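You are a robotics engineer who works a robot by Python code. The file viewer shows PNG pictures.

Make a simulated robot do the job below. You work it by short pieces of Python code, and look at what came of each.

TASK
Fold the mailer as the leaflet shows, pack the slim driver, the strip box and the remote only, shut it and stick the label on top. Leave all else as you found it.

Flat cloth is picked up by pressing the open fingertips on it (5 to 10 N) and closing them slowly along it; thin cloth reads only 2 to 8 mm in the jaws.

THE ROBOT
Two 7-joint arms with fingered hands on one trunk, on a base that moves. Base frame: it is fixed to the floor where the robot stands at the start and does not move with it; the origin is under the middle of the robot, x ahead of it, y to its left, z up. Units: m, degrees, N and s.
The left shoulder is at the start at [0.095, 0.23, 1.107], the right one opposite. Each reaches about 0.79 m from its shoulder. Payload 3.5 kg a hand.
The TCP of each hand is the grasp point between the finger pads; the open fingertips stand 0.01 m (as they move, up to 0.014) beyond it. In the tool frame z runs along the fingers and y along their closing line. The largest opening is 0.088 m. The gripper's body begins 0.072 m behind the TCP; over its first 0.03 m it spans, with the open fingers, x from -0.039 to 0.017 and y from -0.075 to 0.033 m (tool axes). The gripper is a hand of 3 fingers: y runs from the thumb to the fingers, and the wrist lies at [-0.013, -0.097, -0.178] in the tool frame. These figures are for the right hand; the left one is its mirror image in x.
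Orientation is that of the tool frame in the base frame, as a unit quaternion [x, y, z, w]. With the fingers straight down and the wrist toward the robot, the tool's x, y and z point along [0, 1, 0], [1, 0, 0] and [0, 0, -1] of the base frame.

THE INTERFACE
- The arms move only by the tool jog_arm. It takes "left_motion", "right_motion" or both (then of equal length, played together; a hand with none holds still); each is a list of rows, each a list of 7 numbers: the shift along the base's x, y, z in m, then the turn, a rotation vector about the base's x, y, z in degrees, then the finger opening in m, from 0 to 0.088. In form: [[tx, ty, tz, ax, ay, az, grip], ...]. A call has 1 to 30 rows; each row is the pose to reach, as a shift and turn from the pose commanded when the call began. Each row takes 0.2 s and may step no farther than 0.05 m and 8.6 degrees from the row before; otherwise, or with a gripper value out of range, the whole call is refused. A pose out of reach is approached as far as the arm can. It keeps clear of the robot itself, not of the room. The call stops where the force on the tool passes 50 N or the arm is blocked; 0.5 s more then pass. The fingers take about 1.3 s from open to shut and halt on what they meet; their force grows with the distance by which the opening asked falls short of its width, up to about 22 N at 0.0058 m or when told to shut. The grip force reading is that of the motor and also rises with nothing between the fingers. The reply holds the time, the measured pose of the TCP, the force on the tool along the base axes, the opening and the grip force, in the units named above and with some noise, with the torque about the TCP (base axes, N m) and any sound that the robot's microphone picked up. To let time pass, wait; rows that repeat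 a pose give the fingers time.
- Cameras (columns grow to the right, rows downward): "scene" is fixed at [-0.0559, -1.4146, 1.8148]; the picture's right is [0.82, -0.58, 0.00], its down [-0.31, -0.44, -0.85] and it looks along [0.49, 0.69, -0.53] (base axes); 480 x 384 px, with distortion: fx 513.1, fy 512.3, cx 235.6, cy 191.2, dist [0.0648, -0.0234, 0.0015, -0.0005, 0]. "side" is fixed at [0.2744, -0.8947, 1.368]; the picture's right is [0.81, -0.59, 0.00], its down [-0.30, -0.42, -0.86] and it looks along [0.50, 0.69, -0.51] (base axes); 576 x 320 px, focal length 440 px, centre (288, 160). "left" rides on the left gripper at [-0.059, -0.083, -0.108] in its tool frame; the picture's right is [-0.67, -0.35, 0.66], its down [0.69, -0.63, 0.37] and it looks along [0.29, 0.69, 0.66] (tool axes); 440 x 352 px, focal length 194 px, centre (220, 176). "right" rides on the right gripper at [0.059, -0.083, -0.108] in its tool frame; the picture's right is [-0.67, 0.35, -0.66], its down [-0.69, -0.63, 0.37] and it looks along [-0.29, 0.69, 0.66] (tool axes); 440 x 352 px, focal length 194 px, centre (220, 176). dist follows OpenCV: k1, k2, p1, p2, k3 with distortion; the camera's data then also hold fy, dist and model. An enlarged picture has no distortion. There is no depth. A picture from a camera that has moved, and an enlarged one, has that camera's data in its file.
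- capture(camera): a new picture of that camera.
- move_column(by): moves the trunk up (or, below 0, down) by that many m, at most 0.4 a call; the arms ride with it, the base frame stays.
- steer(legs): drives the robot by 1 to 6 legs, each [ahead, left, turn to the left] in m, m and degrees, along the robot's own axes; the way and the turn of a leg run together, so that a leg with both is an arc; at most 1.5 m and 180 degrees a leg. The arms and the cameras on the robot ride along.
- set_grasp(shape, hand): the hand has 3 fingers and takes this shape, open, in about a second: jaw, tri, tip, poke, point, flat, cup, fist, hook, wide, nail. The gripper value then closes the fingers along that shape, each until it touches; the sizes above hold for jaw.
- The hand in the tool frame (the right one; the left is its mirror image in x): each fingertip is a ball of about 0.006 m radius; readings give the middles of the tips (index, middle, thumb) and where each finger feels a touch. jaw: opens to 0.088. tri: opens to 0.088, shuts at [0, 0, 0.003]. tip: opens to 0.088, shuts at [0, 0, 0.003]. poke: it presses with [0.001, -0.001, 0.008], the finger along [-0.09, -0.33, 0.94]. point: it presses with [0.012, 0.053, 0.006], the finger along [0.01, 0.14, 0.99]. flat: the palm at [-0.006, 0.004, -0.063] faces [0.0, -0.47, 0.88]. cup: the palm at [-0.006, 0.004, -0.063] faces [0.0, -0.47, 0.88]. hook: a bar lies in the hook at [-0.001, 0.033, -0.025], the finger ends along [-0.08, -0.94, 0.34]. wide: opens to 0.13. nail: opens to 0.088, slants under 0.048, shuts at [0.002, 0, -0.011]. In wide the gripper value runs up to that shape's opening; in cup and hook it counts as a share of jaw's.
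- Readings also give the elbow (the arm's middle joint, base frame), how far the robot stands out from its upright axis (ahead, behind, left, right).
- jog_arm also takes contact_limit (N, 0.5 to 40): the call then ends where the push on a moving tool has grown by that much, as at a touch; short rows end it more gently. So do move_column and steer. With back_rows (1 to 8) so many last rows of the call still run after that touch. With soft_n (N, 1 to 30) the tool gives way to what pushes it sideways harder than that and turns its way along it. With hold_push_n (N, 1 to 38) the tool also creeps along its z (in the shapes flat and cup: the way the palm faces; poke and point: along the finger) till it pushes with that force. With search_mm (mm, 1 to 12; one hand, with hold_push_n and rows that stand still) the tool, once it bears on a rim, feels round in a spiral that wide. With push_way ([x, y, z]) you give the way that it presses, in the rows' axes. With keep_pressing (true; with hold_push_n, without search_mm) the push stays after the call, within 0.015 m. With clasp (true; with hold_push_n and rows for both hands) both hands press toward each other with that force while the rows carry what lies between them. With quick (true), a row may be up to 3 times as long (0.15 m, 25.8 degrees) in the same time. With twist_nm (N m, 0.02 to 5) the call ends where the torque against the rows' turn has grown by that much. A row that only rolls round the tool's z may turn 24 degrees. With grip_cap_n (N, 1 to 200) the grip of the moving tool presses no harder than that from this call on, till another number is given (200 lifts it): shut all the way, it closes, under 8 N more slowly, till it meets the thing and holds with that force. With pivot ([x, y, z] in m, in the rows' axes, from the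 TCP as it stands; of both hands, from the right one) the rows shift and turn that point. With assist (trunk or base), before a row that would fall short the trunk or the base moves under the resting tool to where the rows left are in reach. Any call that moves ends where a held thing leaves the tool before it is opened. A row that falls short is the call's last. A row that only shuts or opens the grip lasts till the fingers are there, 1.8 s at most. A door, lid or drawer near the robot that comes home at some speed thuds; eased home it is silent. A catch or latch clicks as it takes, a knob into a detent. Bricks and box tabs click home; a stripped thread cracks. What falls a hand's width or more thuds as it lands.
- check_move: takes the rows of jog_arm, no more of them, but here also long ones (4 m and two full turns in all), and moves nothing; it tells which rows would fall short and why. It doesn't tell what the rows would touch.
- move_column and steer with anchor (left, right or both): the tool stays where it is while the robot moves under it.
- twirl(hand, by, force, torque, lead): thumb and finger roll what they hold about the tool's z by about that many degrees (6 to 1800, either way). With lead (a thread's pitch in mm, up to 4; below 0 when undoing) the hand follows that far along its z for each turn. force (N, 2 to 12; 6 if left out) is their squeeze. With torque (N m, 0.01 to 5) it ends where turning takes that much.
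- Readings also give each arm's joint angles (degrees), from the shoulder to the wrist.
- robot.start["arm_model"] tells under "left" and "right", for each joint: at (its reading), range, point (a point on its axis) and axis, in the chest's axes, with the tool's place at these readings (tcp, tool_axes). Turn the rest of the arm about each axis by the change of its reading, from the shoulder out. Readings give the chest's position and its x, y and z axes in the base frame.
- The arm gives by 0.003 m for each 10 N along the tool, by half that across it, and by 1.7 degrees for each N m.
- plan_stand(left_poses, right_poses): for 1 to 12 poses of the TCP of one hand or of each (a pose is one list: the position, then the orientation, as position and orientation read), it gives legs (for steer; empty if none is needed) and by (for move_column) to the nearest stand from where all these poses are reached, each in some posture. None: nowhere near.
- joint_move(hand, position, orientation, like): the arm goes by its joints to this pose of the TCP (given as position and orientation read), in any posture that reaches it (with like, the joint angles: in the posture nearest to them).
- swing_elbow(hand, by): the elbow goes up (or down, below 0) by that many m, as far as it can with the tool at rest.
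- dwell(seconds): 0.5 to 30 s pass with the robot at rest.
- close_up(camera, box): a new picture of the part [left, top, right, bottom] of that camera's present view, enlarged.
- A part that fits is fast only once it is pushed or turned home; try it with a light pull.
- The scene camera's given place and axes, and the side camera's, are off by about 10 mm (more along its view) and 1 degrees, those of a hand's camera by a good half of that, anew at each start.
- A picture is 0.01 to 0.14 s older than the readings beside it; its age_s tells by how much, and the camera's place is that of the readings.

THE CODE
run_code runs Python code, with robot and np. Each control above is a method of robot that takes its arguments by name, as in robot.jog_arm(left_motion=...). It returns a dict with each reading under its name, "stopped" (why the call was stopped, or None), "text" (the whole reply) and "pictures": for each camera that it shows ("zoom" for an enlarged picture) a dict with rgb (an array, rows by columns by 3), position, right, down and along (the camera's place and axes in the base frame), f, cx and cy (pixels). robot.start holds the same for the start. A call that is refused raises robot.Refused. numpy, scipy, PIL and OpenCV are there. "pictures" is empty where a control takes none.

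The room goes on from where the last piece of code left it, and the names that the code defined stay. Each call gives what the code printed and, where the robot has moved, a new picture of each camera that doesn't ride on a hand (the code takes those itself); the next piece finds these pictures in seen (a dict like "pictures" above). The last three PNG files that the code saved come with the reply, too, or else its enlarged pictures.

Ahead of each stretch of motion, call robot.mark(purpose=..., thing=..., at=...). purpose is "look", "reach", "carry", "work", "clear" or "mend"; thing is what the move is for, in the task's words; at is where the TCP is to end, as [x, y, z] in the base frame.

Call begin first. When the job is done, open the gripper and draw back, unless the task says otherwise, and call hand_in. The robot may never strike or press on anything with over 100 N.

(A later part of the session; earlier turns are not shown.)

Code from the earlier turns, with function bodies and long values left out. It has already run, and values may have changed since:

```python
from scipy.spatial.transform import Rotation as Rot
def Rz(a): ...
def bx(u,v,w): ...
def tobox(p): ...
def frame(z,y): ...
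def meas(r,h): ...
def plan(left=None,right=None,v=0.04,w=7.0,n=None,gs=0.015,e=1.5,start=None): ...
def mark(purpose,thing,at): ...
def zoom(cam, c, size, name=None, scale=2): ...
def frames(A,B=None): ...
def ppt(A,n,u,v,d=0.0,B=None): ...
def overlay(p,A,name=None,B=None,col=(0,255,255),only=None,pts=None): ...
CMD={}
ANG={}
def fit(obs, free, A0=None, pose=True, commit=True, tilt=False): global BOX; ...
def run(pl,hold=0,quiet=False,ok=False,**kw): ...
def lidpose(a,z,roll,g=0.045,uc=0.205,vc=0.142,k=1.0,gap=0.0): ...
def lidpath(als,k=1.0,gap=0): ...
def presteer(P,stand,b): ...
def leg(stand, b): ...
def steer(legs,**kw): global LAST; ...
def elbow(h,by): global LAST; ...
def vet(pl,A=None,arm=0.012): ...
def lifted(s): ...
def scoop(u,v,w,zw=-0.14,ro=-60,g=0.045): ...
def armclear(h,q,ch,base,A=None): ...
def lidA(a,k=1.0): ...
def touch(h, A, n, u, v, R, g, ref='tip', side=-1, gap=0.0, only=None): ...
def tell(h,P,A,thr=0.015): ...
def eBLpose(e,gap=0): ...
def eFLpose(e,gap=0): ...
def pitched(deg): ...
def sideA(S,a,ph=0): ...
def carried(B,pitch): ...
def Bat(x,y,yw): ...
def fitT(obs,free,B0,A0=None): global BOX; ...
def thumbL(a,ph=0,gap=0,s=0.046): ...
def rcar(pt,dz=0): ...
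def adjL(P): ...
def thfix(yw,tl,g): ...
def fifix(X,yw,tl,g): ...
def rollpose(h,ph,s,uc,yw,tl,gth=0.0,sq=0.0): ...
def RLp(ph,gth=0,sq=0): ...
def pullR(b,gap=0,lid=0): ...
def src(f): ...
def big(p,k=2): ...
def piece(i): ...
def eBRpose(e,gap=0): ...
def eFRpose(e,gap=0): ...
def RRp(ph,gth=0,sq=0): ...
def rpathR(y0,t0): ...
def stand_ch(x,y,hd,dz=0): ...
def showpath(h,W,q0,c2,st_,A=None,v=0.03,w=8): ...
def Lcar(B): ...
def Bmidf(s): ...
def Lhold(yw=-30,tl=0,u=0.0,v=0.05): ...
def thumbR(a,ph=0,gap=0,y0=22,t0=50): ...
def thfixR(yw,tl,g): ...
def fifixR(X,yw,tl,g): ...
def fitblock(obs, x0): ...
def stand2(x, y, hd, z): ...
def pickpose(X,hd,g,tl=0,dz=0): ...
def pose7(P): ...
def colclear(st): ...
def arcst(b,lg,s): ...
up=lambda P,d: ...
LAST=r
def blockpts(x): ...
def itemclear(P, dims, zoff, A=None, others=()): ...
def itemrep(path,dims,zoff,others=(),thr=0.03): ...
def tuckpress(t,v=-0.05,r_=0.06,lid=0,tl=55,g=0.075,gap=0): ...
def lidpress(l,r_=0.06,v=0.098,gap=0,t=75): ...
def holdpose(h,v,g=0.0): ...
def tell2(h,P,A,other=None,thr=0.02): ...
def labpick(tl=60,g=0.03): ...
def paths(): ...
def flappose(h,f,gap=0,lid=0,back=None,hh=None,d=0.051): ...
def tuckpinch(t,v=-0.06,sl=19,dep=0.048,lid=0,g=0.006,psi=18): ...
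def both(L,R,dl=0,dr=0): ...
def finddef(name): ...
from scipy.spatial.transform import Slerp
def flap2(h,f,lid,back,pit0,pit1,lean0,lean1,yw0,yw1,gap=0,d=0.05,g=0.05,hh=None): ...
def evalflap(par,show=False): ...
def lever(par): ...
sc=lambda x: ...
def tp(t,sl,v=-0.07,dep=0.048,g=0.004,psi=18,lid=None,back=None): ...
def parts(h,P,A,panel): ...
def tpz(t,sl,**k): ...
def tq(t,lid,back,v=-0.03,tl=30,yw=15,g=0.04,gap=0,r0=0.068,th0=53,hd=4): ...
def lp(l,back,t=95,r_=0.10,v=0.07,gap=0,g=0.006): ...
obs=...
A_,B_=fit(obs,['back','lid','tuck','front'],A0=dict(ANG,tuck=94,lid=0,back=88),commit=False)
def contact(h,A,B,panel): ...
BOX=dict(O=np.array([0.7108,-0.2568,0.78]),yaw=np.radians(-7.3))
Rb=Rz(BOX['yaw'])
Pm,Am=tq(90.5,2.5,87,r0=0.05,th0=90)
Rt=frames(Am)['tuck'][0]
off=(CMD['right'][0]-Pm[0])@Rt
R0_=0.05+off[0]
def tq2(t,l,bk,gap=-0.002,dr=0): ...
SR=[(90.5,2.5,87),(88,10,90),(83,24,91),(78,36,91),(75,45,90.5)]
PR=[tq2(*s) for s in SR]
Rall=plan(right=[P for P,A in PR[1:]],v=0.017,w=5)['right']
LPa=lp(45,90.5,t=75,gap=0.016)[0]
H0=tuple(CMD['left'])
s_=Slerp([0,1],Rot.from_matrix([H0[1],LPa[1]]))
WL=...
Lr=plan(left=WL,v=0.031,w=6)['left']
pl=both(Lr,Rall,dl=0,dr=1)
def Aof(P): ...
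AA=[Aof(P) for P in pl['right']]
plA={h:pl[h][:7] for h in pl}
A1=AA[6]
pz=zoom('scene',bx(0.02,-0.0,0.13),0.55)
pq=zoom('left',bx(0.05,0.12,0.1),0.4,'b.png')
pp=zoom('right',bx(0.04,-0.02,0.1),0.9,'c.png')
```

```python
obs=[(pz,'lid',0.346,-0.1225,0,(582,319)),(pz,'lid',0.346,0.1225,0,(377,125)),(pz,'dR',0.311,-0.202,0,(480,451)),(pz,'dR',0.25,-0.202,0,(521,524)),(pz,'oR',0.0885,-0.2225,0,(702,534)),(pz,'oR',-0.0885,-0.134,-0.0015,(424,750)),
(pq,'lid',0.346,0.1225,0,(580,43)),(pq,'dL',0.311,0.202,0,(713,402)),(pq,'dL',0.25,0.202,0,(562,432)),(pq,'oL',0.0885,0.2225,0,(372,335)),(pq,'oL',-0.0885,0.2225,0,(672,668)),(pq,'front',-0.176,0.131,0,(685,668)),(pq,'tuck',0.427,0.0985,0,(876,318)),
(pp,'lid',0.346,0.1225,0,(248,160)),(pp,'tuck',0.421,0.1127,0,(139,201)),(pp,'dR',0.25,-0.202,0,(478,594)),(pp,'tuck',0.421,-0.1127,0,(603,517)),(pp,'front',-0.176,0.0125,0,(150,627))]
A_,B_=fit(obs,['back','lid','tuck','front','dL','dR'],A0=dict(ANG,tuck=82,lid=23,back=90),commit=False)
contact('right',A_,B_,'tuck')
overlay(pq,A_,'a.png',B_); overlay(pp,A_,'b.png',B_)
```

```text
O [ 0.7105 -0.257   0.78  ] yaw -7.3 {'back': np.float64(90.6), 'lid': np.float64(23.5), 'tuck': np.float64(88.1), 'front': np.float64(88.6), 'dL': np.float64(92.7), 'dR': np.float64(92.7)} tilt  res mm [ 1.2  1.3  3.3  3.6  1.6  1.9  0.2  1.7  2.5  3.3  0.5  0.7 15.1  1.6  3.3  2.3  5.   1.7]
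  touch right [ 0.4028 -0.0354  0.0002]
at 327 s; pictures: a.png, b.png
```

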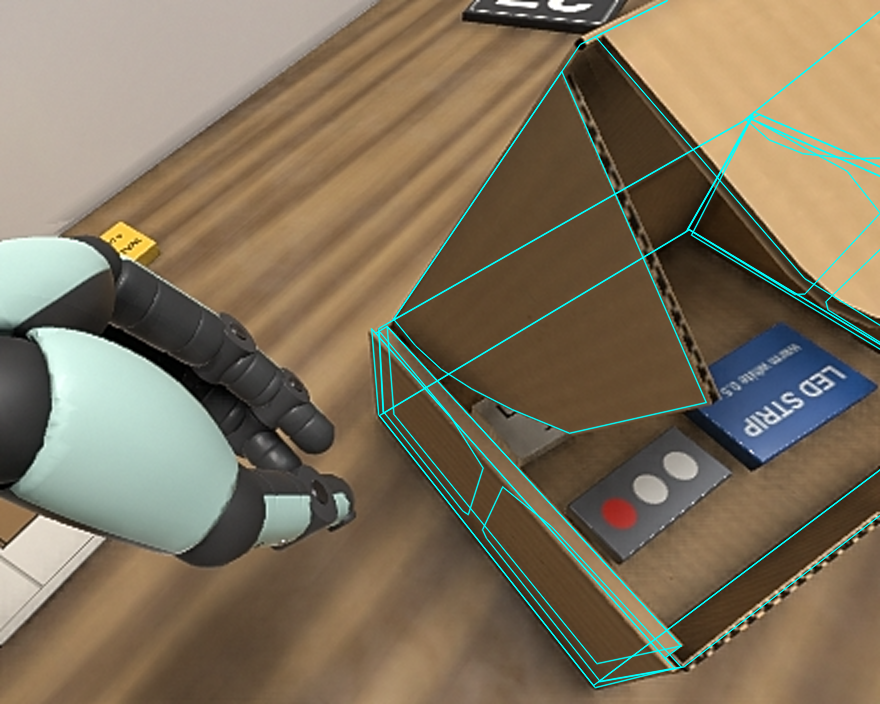

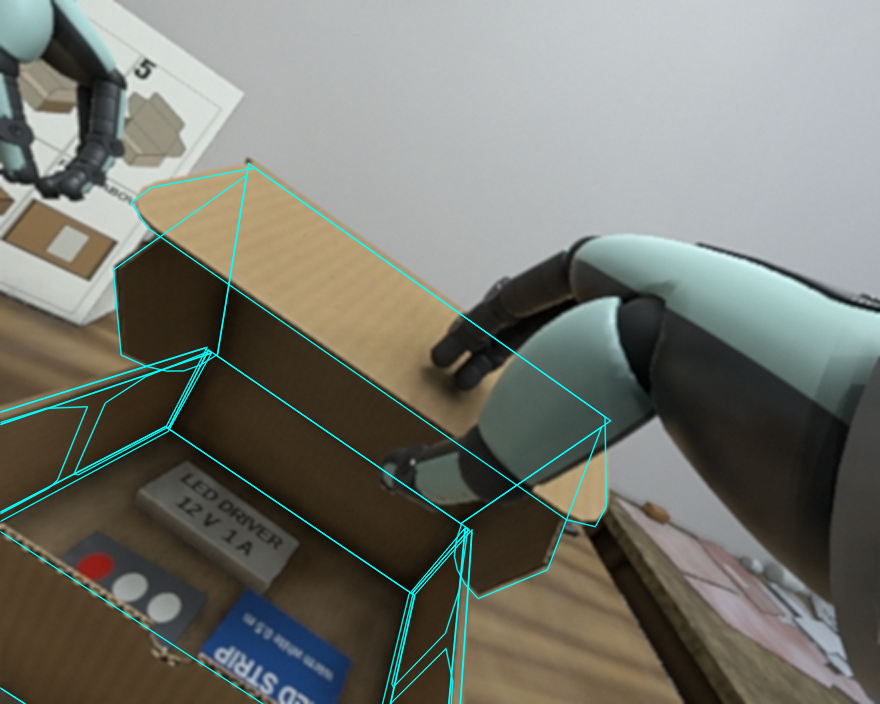

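```python
ANG.update(back=90.6,lid=23.5,tuck=86.5,front=87.5)
Pm,Am=tq(86.5,23.5,90.6,r0=0.06,th0=110); Rt=frames(Am)['tuck'][0]; off=(CMD['right'][0]-Pm[0])@Rt; print(off)
R0_=0.06+off[0]
def tq2(t,l,bk,gap=-0.001,dr=0): return tq(t,l,bk,r0=R0_+dr,th0=110,gap=gap)
def lp(l,back,t=95,r_=0.095,v=0.06,gap=0,g=0.006):
    s=np.clip((l-36)/54,0,1); A=dict(ANG,lid=l,back=back,tuck=t); R=frame([-0.36+0.31*s,-0.55+0.05*s,-0.76-0.09*s],[1,0,0])
    return touch('left',A,'lid',0.1751+r_,v,R,g,'tip',gap=gap),A
for l in (36,48,60,75,88):
    P,A=lp(l,90); print(touch.last,parts('left',P,A,'lid'),end=''); tell2('left',P,A,tq(103,min(l,63),89)[0],0.03)
SR=[(86.5,23.5,90.6),(89,30,90.6),(90,37,90.6)]
PR=[tq2(*s) for s in SR]
Rall=plan(right=[P for P,A in PR[1:]],v=0.013,w=5)['right']
LPa=lp(36,90.6,t=90,gap=0.005)[0]
H0=tuple(CMD['left'])
WL=[(bx(0.05,0.18,0.2),LPa[1],0.006),(LPa[0]+Rb@[0.022,0.045,0.022],LPa[1],0.006),(LPa[0]+Rb@[0.012,0.012,0.01],LPa[1],0.006),LPa]
Lr=plan(left=WL,v=0.027,w=6)['left']
print(len(Lr),len(Rall))
pl=both(Lr,Rall)
AA=[Aof(P) for P in pl['right']]
for i,(Pl,Pr,A) in enumerate(zip(pl['left'],pl['right'],AA)):
    print(i,round(A['lid']),round(A['tuck']),end=''); tell2('left',Pl,A,Pr,0.03)
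vet(pl,AA)
r=run(pl,ok=True)
A1=AA[-1]
pz=zoom('scene',bx(0.02,-0.0,0.13),0.55); overlay(pz,A1,'a.png')
pq=zoom('left',bx(0.03,0.06,0.15),0.5); overlay(pq,A1,'b.png',only=['lid','tuck','oL'])
pp=zoom('right',bx(0.04,-0.02,0.1),0.9,'c.png')
```

```text
[-0.0005  0.      0.0011]
('th', array([0.278, 0.062]), np.float64(0.0135)) {'ix': 13, 'mi': 8, 'th': 0}   [0.043 0.062 0.177] {'lid': (0, 'th')}
('th', array([0.279, 0.062]), np.float64(0.0123)) {'ix': 11, 'mi': 5, 'th': 0}   [0.026 0.062 0.165] {'lid': (0, 'th')}
('th', array([0.279, 0.061]), np.float64(0.0109)) {'ix': 9, 'mi': 2, 'th': 0}   [0.011 0.062 0.149] {'lid': (0, 'th')}
('mi', array([0.26 , 0.067]), np.float64(0.0108)) {'ix': 7, 'mi': 0, 'th': 2}   [-0.001  0.062  0.127] {'lid': (0, 'mi')}
('mi', array([0.261, 0.067]), np.float64(0.0123)) {'ix': 7, 'mi': 0, 'th': 5}   [-0.007  0.062  0.108] {'lid': (0, 'mi')}
8 5
0 25 87   [0.012 0.203 0.186] {}
1 29 88   [0.038 0.192 0.196] {}
2 31 89   [0.052 0.176 0.2  ] {}
3 36 90   [0.059 0.15  0.201] {}
4 37 90   [0.065 0.12  0.201] {}
5 37 90   [0.066 0.094 0.199] {}
6 37 90   [0.055 0.07  0.187] {'lid': (19, 'th')}
7 37 90   [0.045 0.062 0.179] {'lid': (7, 'th')}
left 8 rows: lid 7mm(th,row7)
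right 8 rows: tuck -2mm(mi,row0)
left err 0.000 jm 41 jump 12 mailer 47 q0 [62, 67, -40, 89, 113, -75, 58] qN [75, 46, -48, 73, 112, -76, 64]
right err 0.000 jm 13 jump 2  q0 [100, 50, -90, 128, 42, -88, 142] qN [95, 48, -92, 131, 39, -95, 147]
every row is in reach
t=329.9 stopped=None
 L box=[0.0484 0.0614 0.177 ] err=[ 3.  -0.6 -2. ] ang=0.3 F=[ 0.   0.3 -0.3] M=[-0.01, 0.01, 0.0] w=0.0064 gf=0.1 q=[75, 46, -48, 73, 112, -77, 64]
 R box=[-0.0909 -0.0296  0.1852] err=[ 1.3  0.7 -0.1] ang=0.7 F=[-1.9 -1.1  2.8] M=[-0.03, -0.08, -0.02] w=0.0399 gf=0.0 q=[96, 47, -92, 132, 40, -97, 148]
 | right_touch: [-, [-0.0112, 0.0248, 0.0099], -] | left joints allow a turn about the tool's z of: [70.0, -80.0] | right joints allow a turn about the tool's z of: [60.0, -310.0] | stops so far: 1
at 330 s; pictures: scene, side, a.png, b.png, c.png
```

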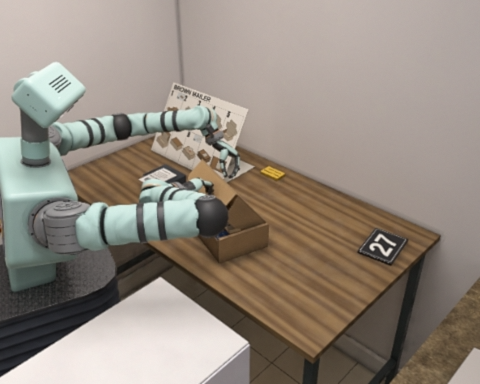

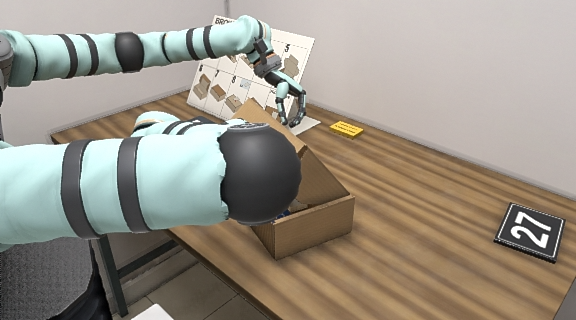

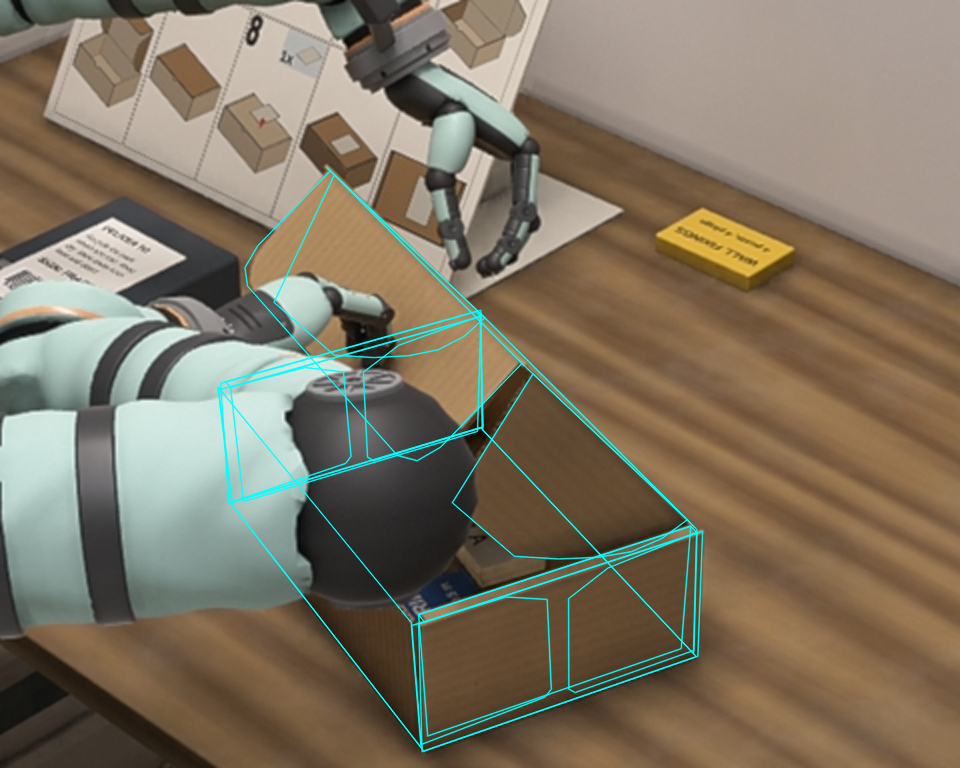

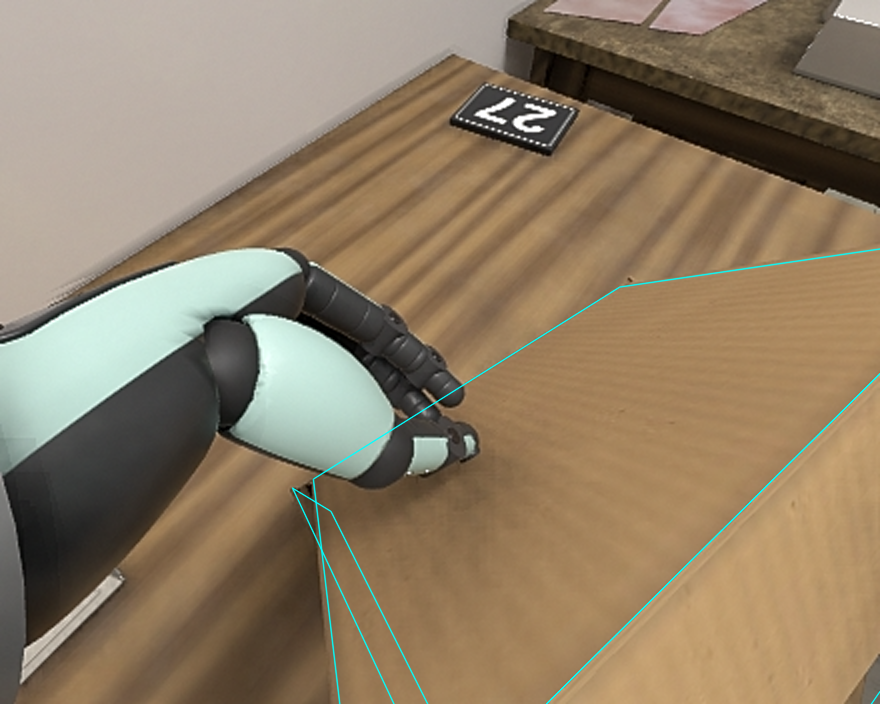

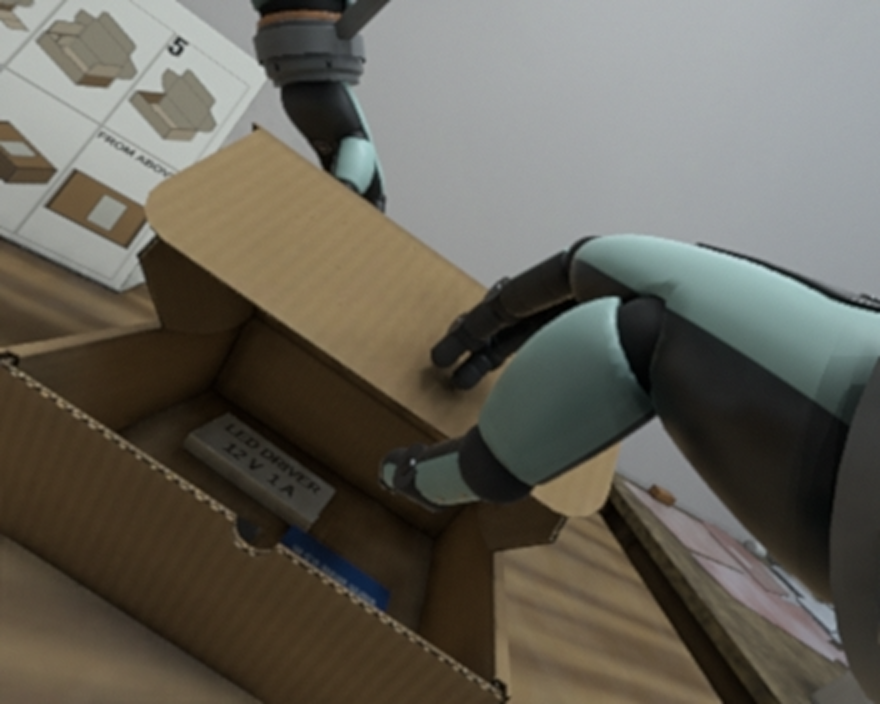

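```python
ANG.update(lid=37,tuck=90)
for l,t in ((54,102),(57,104),(60,104),(63,104),(66,102),(70,99)):
    A=dict(ANG,lid=l,tuck=t,back=90); print(l,t,np.round(tobox(ppt(A,'tuck',0.4249,0,-0.0015)),4),np.round(tobox(ppt(A,'front',-0.1751,0,0.0015)),4))
SR=[(90,37,90.6),(94,43,90.5),(99,50,90.3),(104,57,90)]
PR=[tq2(*s,gap=-0.0015) for s in SR]
PL=[lp(l,bk,t=t,gap=gp)[0] for (t,l,bk),gp in zip(SR,(0.002,0,-0.001,-0.001))]
n=7
pl={'left':plan(left=PL[1:],n=n)['left'],'right':plan(right=[P for P,A in PR[1:]],n=n)['right']}
AA=[Aof(P) for P in pl['right']]
for i,(Pl,Pr,A) in enumerate(zip(pl['left'],pl['right'],AA)):
    print(i,round(A['lid']),round(A['tuck']),parts('left',Pl,A,'lid'),end=''); tell2('right',Pr,A,Pl,0.03)
vet(pl,AA)
r=run(pl,ok=True)
A1=PR[-1][1]
pz=zoom('side',bx(-0.03,-0.08,0.11),0.35); overlay(pz,A1,'a.png')
pq=zoom('left',bx(-0.06,0.1,0.1),0.5,'b.png')
pp=zoom('right',bx(-0.07,0.0,0.1),0.9,'c.png')
```

```text
54 102 [-0.0839  0.      0.1159] [-0.0894  0.      0.0895]
57 104 [-0.0825 -0.      0.1059] [-0.0894  0.      0.0895]
60 104 [-0.0831  0.      0.097 ] [-0.0894  0.      0.0895]
63 104 [-0.0833  0.      0.0881] [-0.0894  0.      0.0895]
66 102 [-0.0857  0.      0.0798] [-0.0894  0.      0.0895]
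70 99 [-0.0887  0.      0.0685] [-0.0894  0.      0.0895]
0 38 91 {'ix': 17, 'mi': 12, 'th': 5}   [-0.094 -0.03   0.18 ] {'tuck': (-2, 'mi')}
1 42 93 {'ix': 15, 'mi': 10, 'th': 4}   [-0.097 -0.03   0.17 ] {'tuck': (-1, 'mi')}
2 44 95 {'ix': 12, 'mi': 7, 'th': 1}   [-0.1  -0.03  0.16] {'tuck': (-2, 'mi')}
3 49 98 {'ix': 12, 'mi': 6, 'th': 1}   [-0.102 -0.03   0.15 ] {'lid': (29, 'mi'), 'tuck': (-1, 'mi')}
4 51 100 {'ix': 9, 'mi': 3, 'th': -1}   [-0.103 -0.03   0.139] {'lid': (26, 'mi'), 'tuck': (-2, 'mi')}
5 56 103 {'ix': 9, 'mi': 3, 'th': 0}   [-0.104 -0.03   0.129] {'lid': (21, 'mi'), 'tuck': (-1, 'mi')}
6 57 104 {'ix': 8, 'mi': 2, 'th': -1}   [-0.104 -0.03   0.123] {'lid': (21, 'mi'), 'tuck': (-2, 'mi')}
left 7 rows: lid -1mm(th,row6)
right 7 rows: tuck -2mm(mi,row2)
left err 0.000 jm 53 jump 3 mailer 46 q0 [75, 46, -48, 75, 110, -76, 65] qN [69, 51, -50, 91, 96, -68, 76]
right err 0.000 jm 12 jump 2  q0 [95, 48, -93, 132, 38, -95, 148] qN [88, 44, -97, 129, 29, -97, 151]
every row is in reach
t=331.8 stopped=None
 L box=[0.0175 0.0578 0.1516] err=[ 3.3 -4.3 -0.7] ang=0.3 F=[1.1 1.  1.7] M=[0.0, 0.03, -0.01] w=0.0058 gf=0.1 q=[69, 51, -49, 90, 96, -68, 76]
 R box=[-0.1039 -0.0288  0.1225] err=[ 0.3  1.6 -0.5] ang=0.4 F=[-2.3 -0.5  0.9] M=[0.01, -0.07, -0.08] w=0.04 gf=0.1 q=[85, 44, -94, 129, 29, -99, 149]
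 | left_touch: [-, -, [0.0035, -0.0088, 0.0089]] | right_touch: [-, [-0.0123, 0.0297, 0.006], -] | left joints allow a turn about the tool's z of: [100.0, -100.0] | right joints allow a turn about the tool's z of: [70.0, -280.0] | stops so far: 1
at 332 s; pictures: scene, side, a.png, b.png, c.png
```

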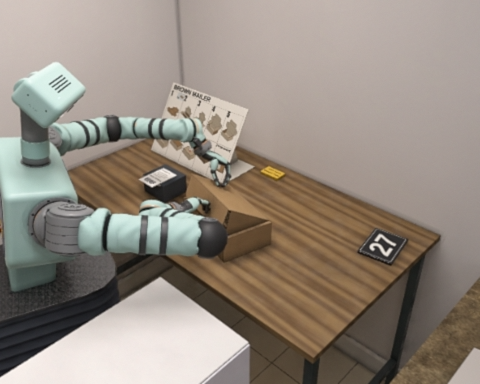

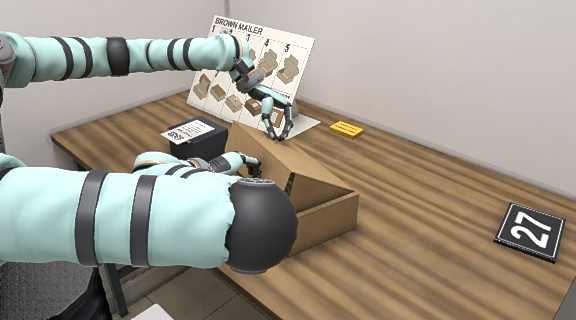

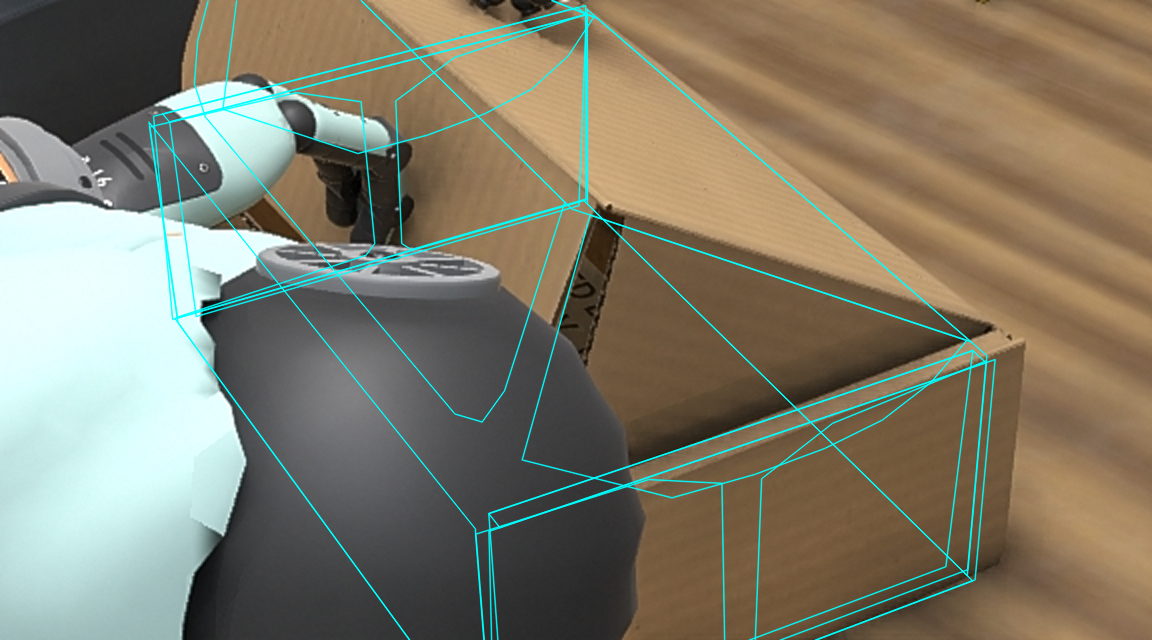

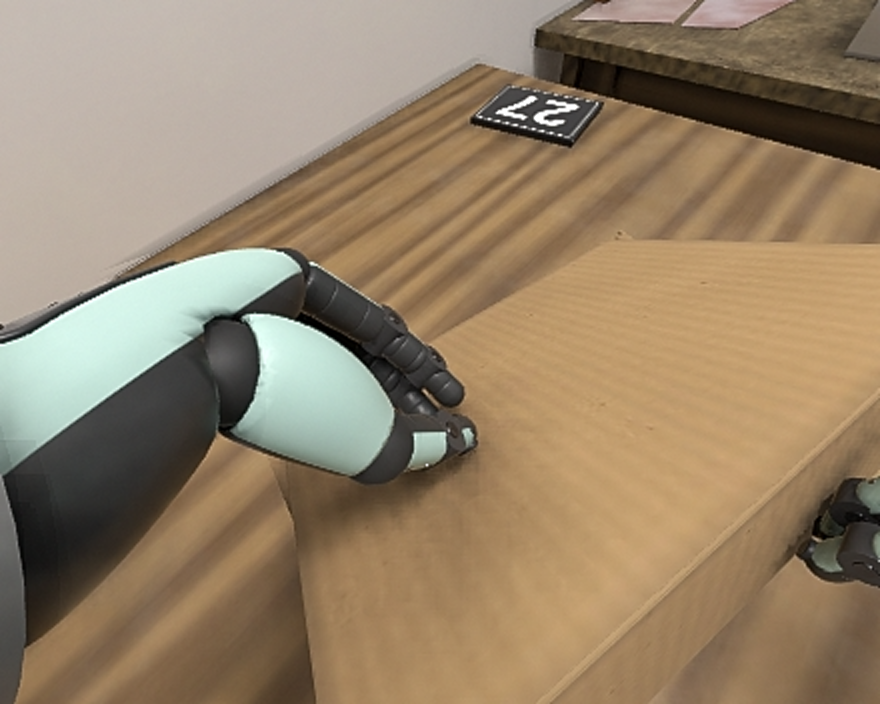

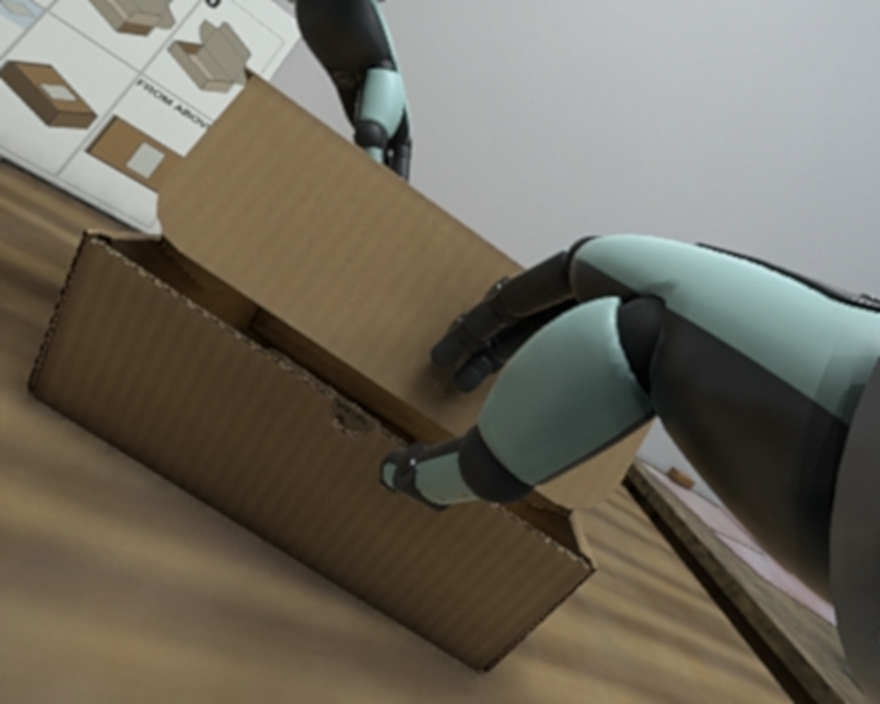

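```python
ps=zoom('scene',bx(0.0,-0.0,0.08),0.5,'a.png')
obs=[(pz,'lid',0.346,-0.1225,0,(606,208)),(pz,'oR',0.0885,-0.2225,0,(1024,346)),(pz,'oR',0.0885,-0.134,-0.0015,(1003,563)),(pz,'back',0.176,-0.1225,0,(995,328)),
(pp,'lid',0.346,0.1225,0,(248,69)),(pp,'tuck',0.407,0.1185,0,(158,197)),(pp,'front',-0.176,0.131,0,(90,236)),(pp,'front',-0.176,-0.131,0,(590,568)),(pp,'front',-0.088,0.133,0,(31,392)),(pp,'front',-0.088,-0.133,0,(486,670)),(pp,'front',-0.176,0.0125,0,(337,396)),(pp,'tuck',0.427,0.0985,0,(182,256)),
(pq,'lid',0.176,-0.1225,0,(616,240))]
A_,B_=fit(obs,['back','lid','tuck','front'],A0=dict(ANG,tuck=96,lid=57,back=90),commit=False)
contact('right',A_,B_,'tuck'); contact('left',A_,B_,'lid')
overlay(ps,A_,'a.png',B_); overlay(pp,A_,'b.png',B_,only=['tuck','front','lid']); overlay(pq,A_,'c.png',B_,only=['tuck','front','lid'])
def gapof(A,B):
    f=lambda X:(X-B['O'])@Rz(B['yaw'])
    return np.round(f(ppt(A,'tuck',0.4249,0,-0.0015,B)),4),np.round(f(ppt(A,'front',-0.1751,0,0.0015,B)),4)
print(gapof(A_,B_))
```

```text
O [ 0.7176 -0.2594  0.78  ] yaw -4.4 {'back': np.float64(92.2), 'lid': np.float64(55.4), 'tuck': np.float64(104.0), 'front': np.float64(88.8)} tilt  res mm [1.4 1.3 1.2 1.2 1.5 5.2 1.6 0.1 1.1 2.7 2.4 0.5 1.6]
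  touch right [ 0.3992 -0.0312 -0.0042]
  touch left [ 0.2728  0.0588 -0.0014]
(array([-0.086,  0.   ,  0.104]), array([-0.0874, -0.    ,  0.0895]))
at 332 s; pictures: a.png, b.png, c.png
```

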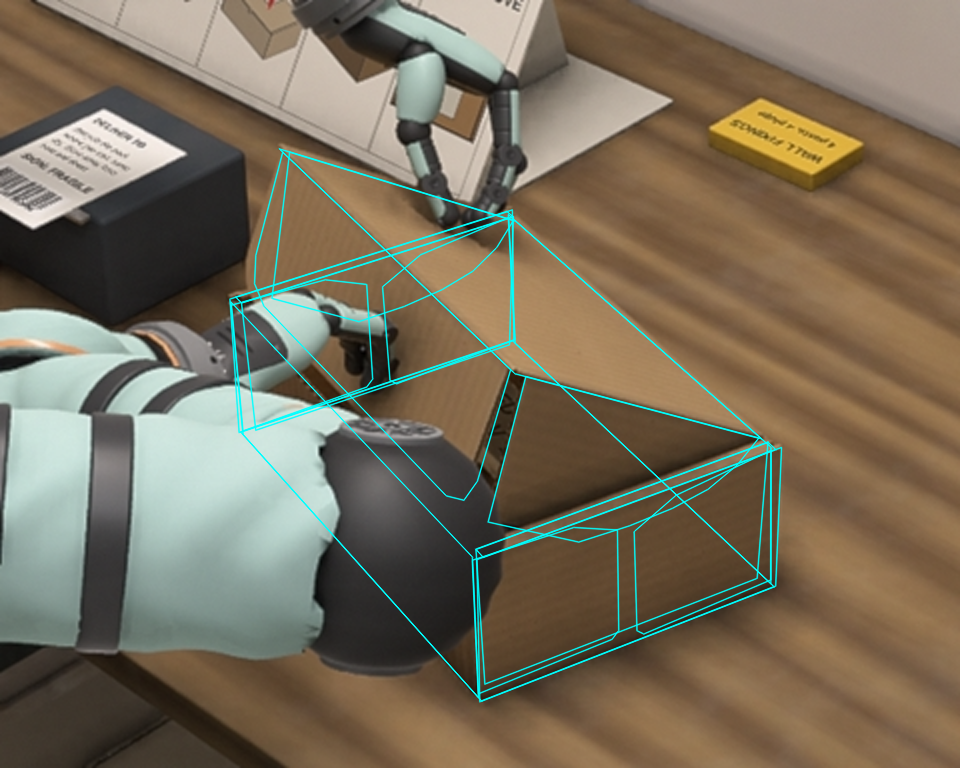

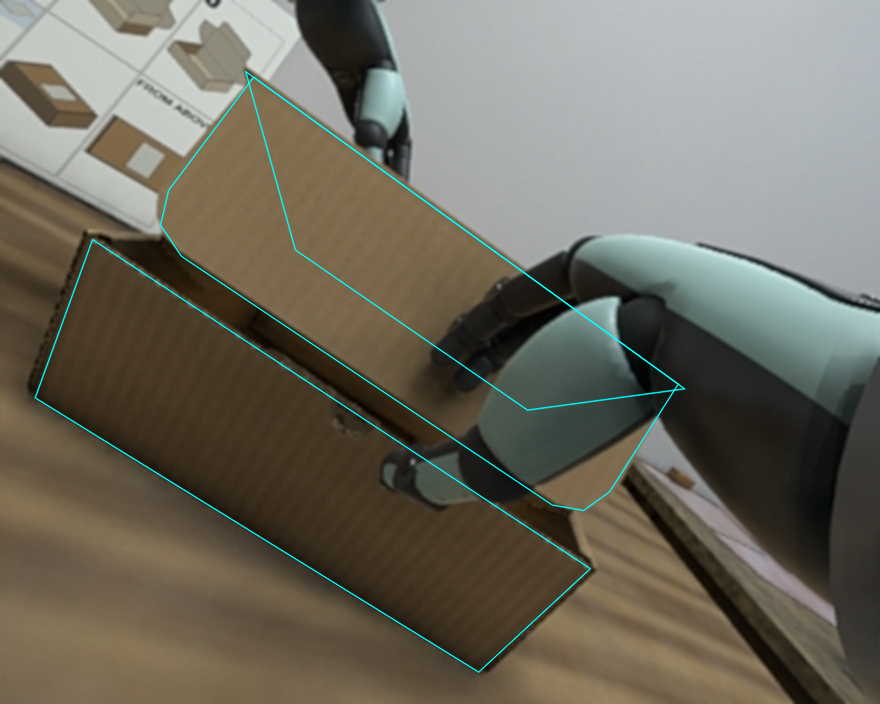

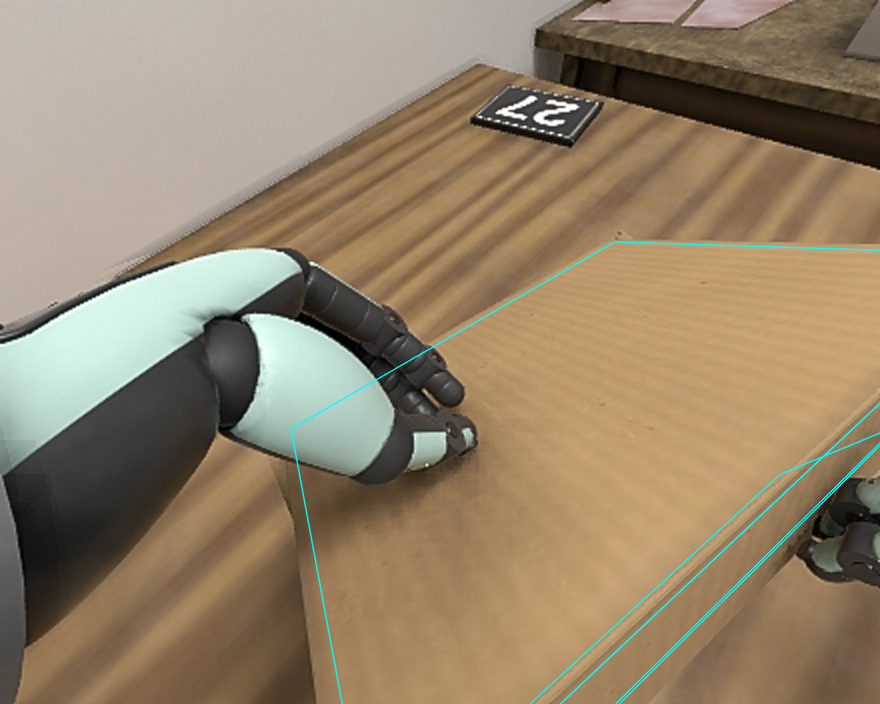

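```python
BOX=B_; Rb=Rz(BOX['yaw']); ANG.update(back=92.2,lid=55.4,tuck=99.5,front=88.3)
print(gapof(ANG,BOX))
def tipX(A,v,r_): return ppt(A,'tuck',0.3443+r_,v,-0.0075)
def lidX(A,v,r_): return ppt(A,'lid',0.1751+r_,v,-0.0075)
At=dict(ANG,lid=58,tuck=108); print(gapof(At,BOX))
dR=tipX(At,0.0,0.055)-tipX(ANG,-0.031,0.055); dL=lidX(At,0.0588,0.098)-lidX(ANG,0.0588,0.098)
print(dR@Rb,dL@Rb)
cR=tuple(CMD['right']); cL=tuple(CMD['left'])
pl=plan(left=[(cL[0]+dL,cL[1],cL[2])],right=[(cR[0]+dR,cR[1],cR[2])],n=5)
vet(pl,At)
r=run(pl,ok=True)
ps=zoom('scene',bx(0.0,-0.0,0.08),0.45,'a.png')
pz=zoom('side',bx(-0.0,-0.02,0.09),0.45,'b.png')
pq=zoom('left',bx(-0.06,0.1,0.1),0.5)
pp=zoom('right',bx(-0.07,0.0,0.1),0.9,'c.png')
```

```text
(array([-0.0919, -0.    ,  0.1064]), array([-0.0882,  0.    ,  0.0895]))
(array([-0.0811,  0.    ,  0.0949]), array([-0.0882,  0.    ,  0.0895]))
[ 0.0058  0.031  -0.0111] [-0.0026  0.     -0.0036]
left 5 rows: lid 0mm(th,row4)
right 5 rows: tuck -0mm(mi,row4)
left err 0.000 jm 53 jump 1 mailer 61 q0 [69, 51, -50, 91, 96, -68, 76] qN [68, 51, -50, 91, 95, -68, 76]
right err 0.000 jm 16 jump 2  q0 [85, 43, -94, 128, 29, -98, 148] qN [85, 38, -94, 123, 30, -99, 149]
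every row is in reach
t=333.3 stopped=None
 L box=[0.0106 0.062  0.1463] err=[ 3.2 -1.2 -2.4] ang=0.4 F=[1.9 0.6 2.2] M=[0.0, 0.0, -0.04] w=0.0075 gf=0.1 q=[68, 51, -49, 91, 95, -67, 76]
 R box=[-0.1065  0.0084  0.1114] err=[ 0.2  0.4 -0.4] ang=0.6 F=[-3.6 -1.4  1.5] M=[-0.01, -0.08, -0.11] w=0.0404 gf=0.1 q=[85, 37, -94, 124, 30, -101, 149]
 | left_touch: [-, -, [0.0054, -0.0119, 0.0091]] | right_touch: [-, [-0.0111, 0.0422, -0.0008], -] | left joints allow a turn about the tool's z of: [100.0, -100.0] | right joints allow a turn about the tool's z of: [70.0, -260.0] | stops so far: 1
at 333 s; pictures: scene, side, a.png, b.png, c.png
```

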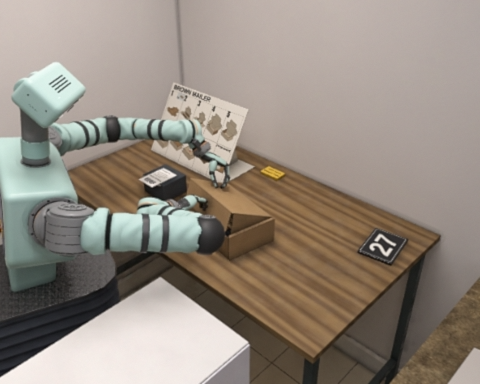

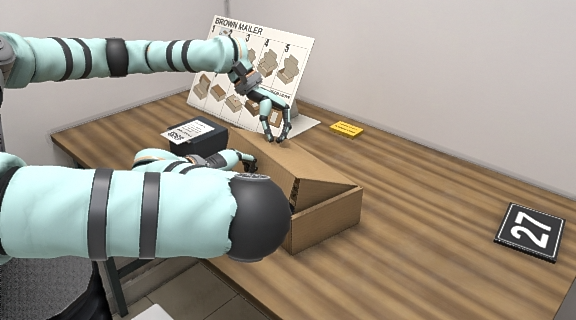

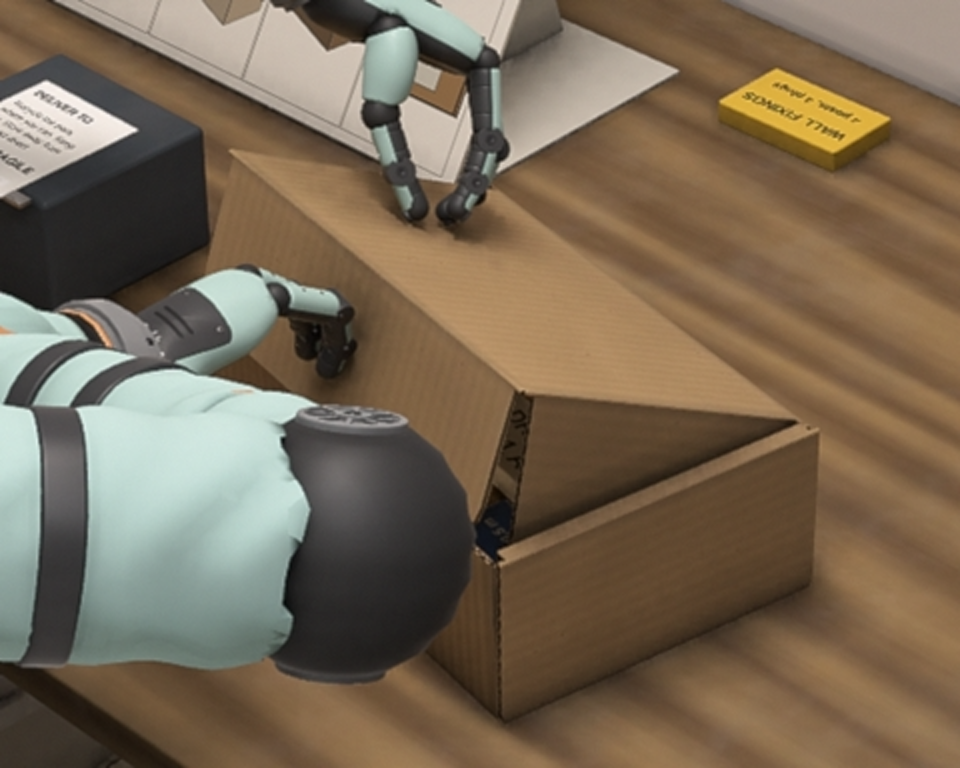

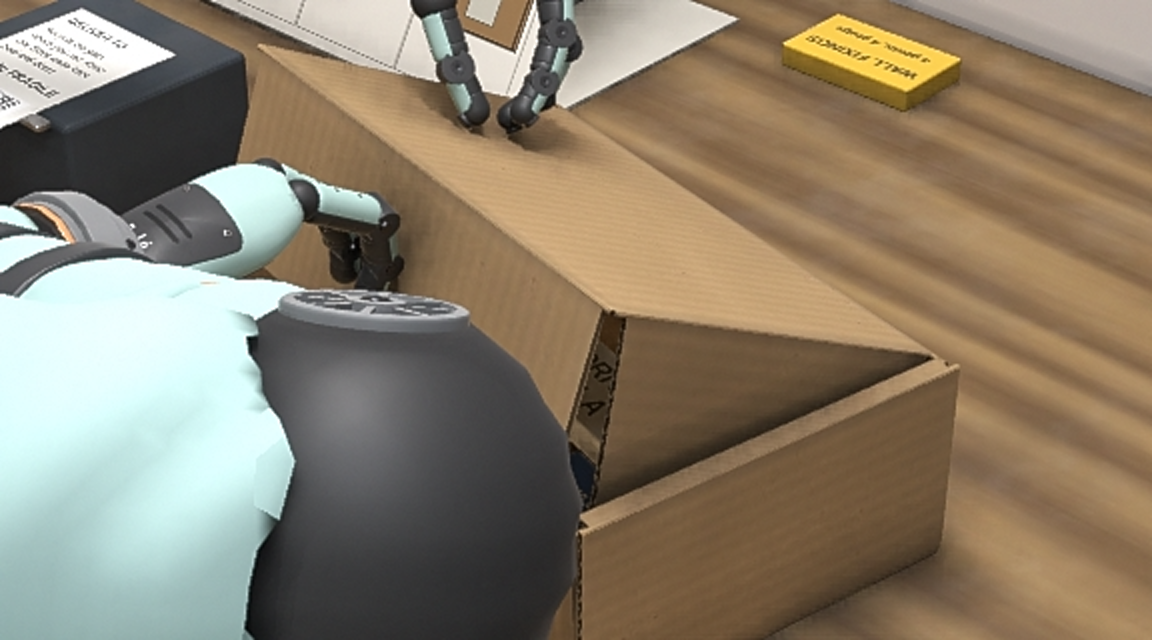

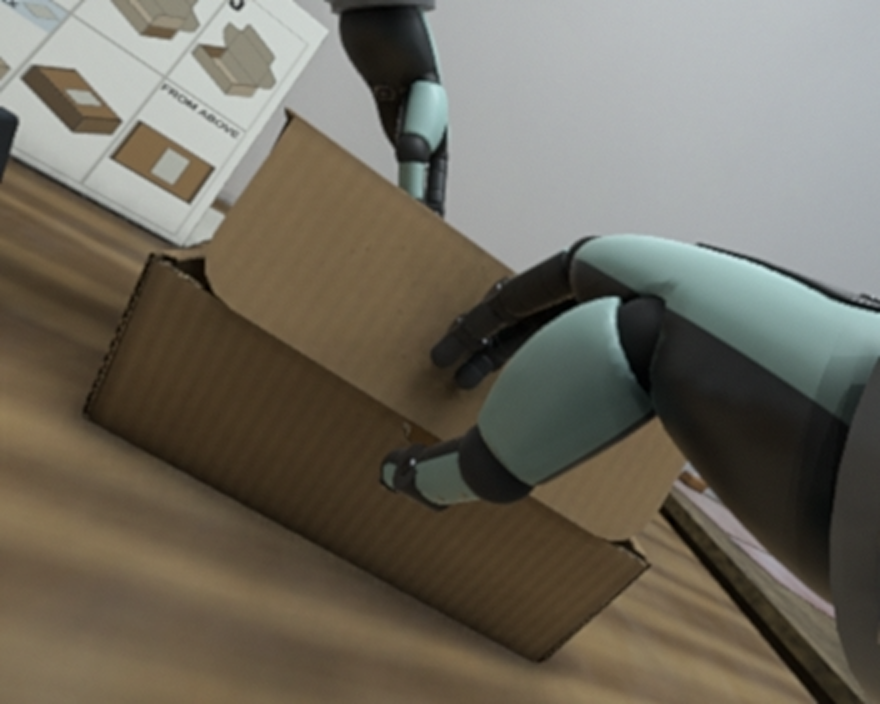

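```python
obs=[(pz,'lid',0.346,-0.1225,0,(611,314)),(pz,'lid',0.346,0.1225,0,(259,46)),(pz,'oR',0.0885,-0.2225,0,(958,368)),(pz,'oR',0.0885,-0.134,-0.0015,(938,553)),(pz,'back',0.176,-0.1225,0,(932,357)),(pz,'oR',-0.0885,-0.2225,0,(584,535)),(pz,'tuck',0.395,-0.1185,0,(569,430)),
(ps,'lid',0.346,-0.1225,0,(521,394)),(ps,'lid',0.346,0.1225,0,(231,151)),(ps,'oR',0.0885,-0.2225,0,(818,432)),(ps,'oR',0.0885,-0.134,-0.0015,(810,585)),(ps,'oR',-0.0885,-0.134,-0.0015,(505,719)),(ps,'oR',-0.0885,-0.2225,0,(502,564)),(ps,'tuck',0.407,-0.1185,0,(481,520)),(ps,'front',-0.176,-0.131,0,(494,561)),
(pp,'lid',0.346,0.1225,0,(287,110)),(pp,'front',-0.176,0.131,0,(158,259)),(pp,'front',-0.176,-0.131,0,(646,564)),(pp,'front',-0.088,0.133,0,(85,411)),(pp,'front',-0.088,-0.133,0,(540,660)),(pp,'tuck',0.421,-0.1127,0,(625,539)),(pp,'tuck',0.421,0.1127,0,(206,276))]
A_,B_=fit(obs,['back','lid','tuck','front'],A0=dict(ANG,tuck=98,lid=60,back=90),commit=False)
contact('right',A_,B_,'tuck'); contact('left',A_,B_,'lid'); print(gapof(A_,B_))
overlay(ps,A_,'a.png',B_,only=['tuck','front','lid','oR'])
p3=zoom('right',ppt(A_,'front',-0.175,-0.09,0,B_),0.12,'b.png')
p3=zoom('right',ppt(A_,'front',-0.175,0.07,0,B_),0.16,'c.png')
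```

```text
O [ 0.7289 -0.2534  0.78  ] yaw -0.6 {'back': np.float64(92.4), 'lid': np.float64(60.6), 'tuck': np.float64(99.1), 'front': np.float64(88.6)} tilt  res mm [1.1 0.3 1.2 2.  1.7 1.5 1.2 1.6 0.6 1.5 1.6 2.4 1.4 4.3 0.7 2.  2.4 1.7 4.2 3.  1.6 1.2]
  touch right [ 0.3818 -0.0037  0.0002]
  touch left [0.2806 0.0579 0.0003]
(array([-0.0935,  0.    ,  0.0899]), array([-0.0877,  0.    ,  0.0895]))
at 333 s; pictures: a.png, b.png, c.png
```

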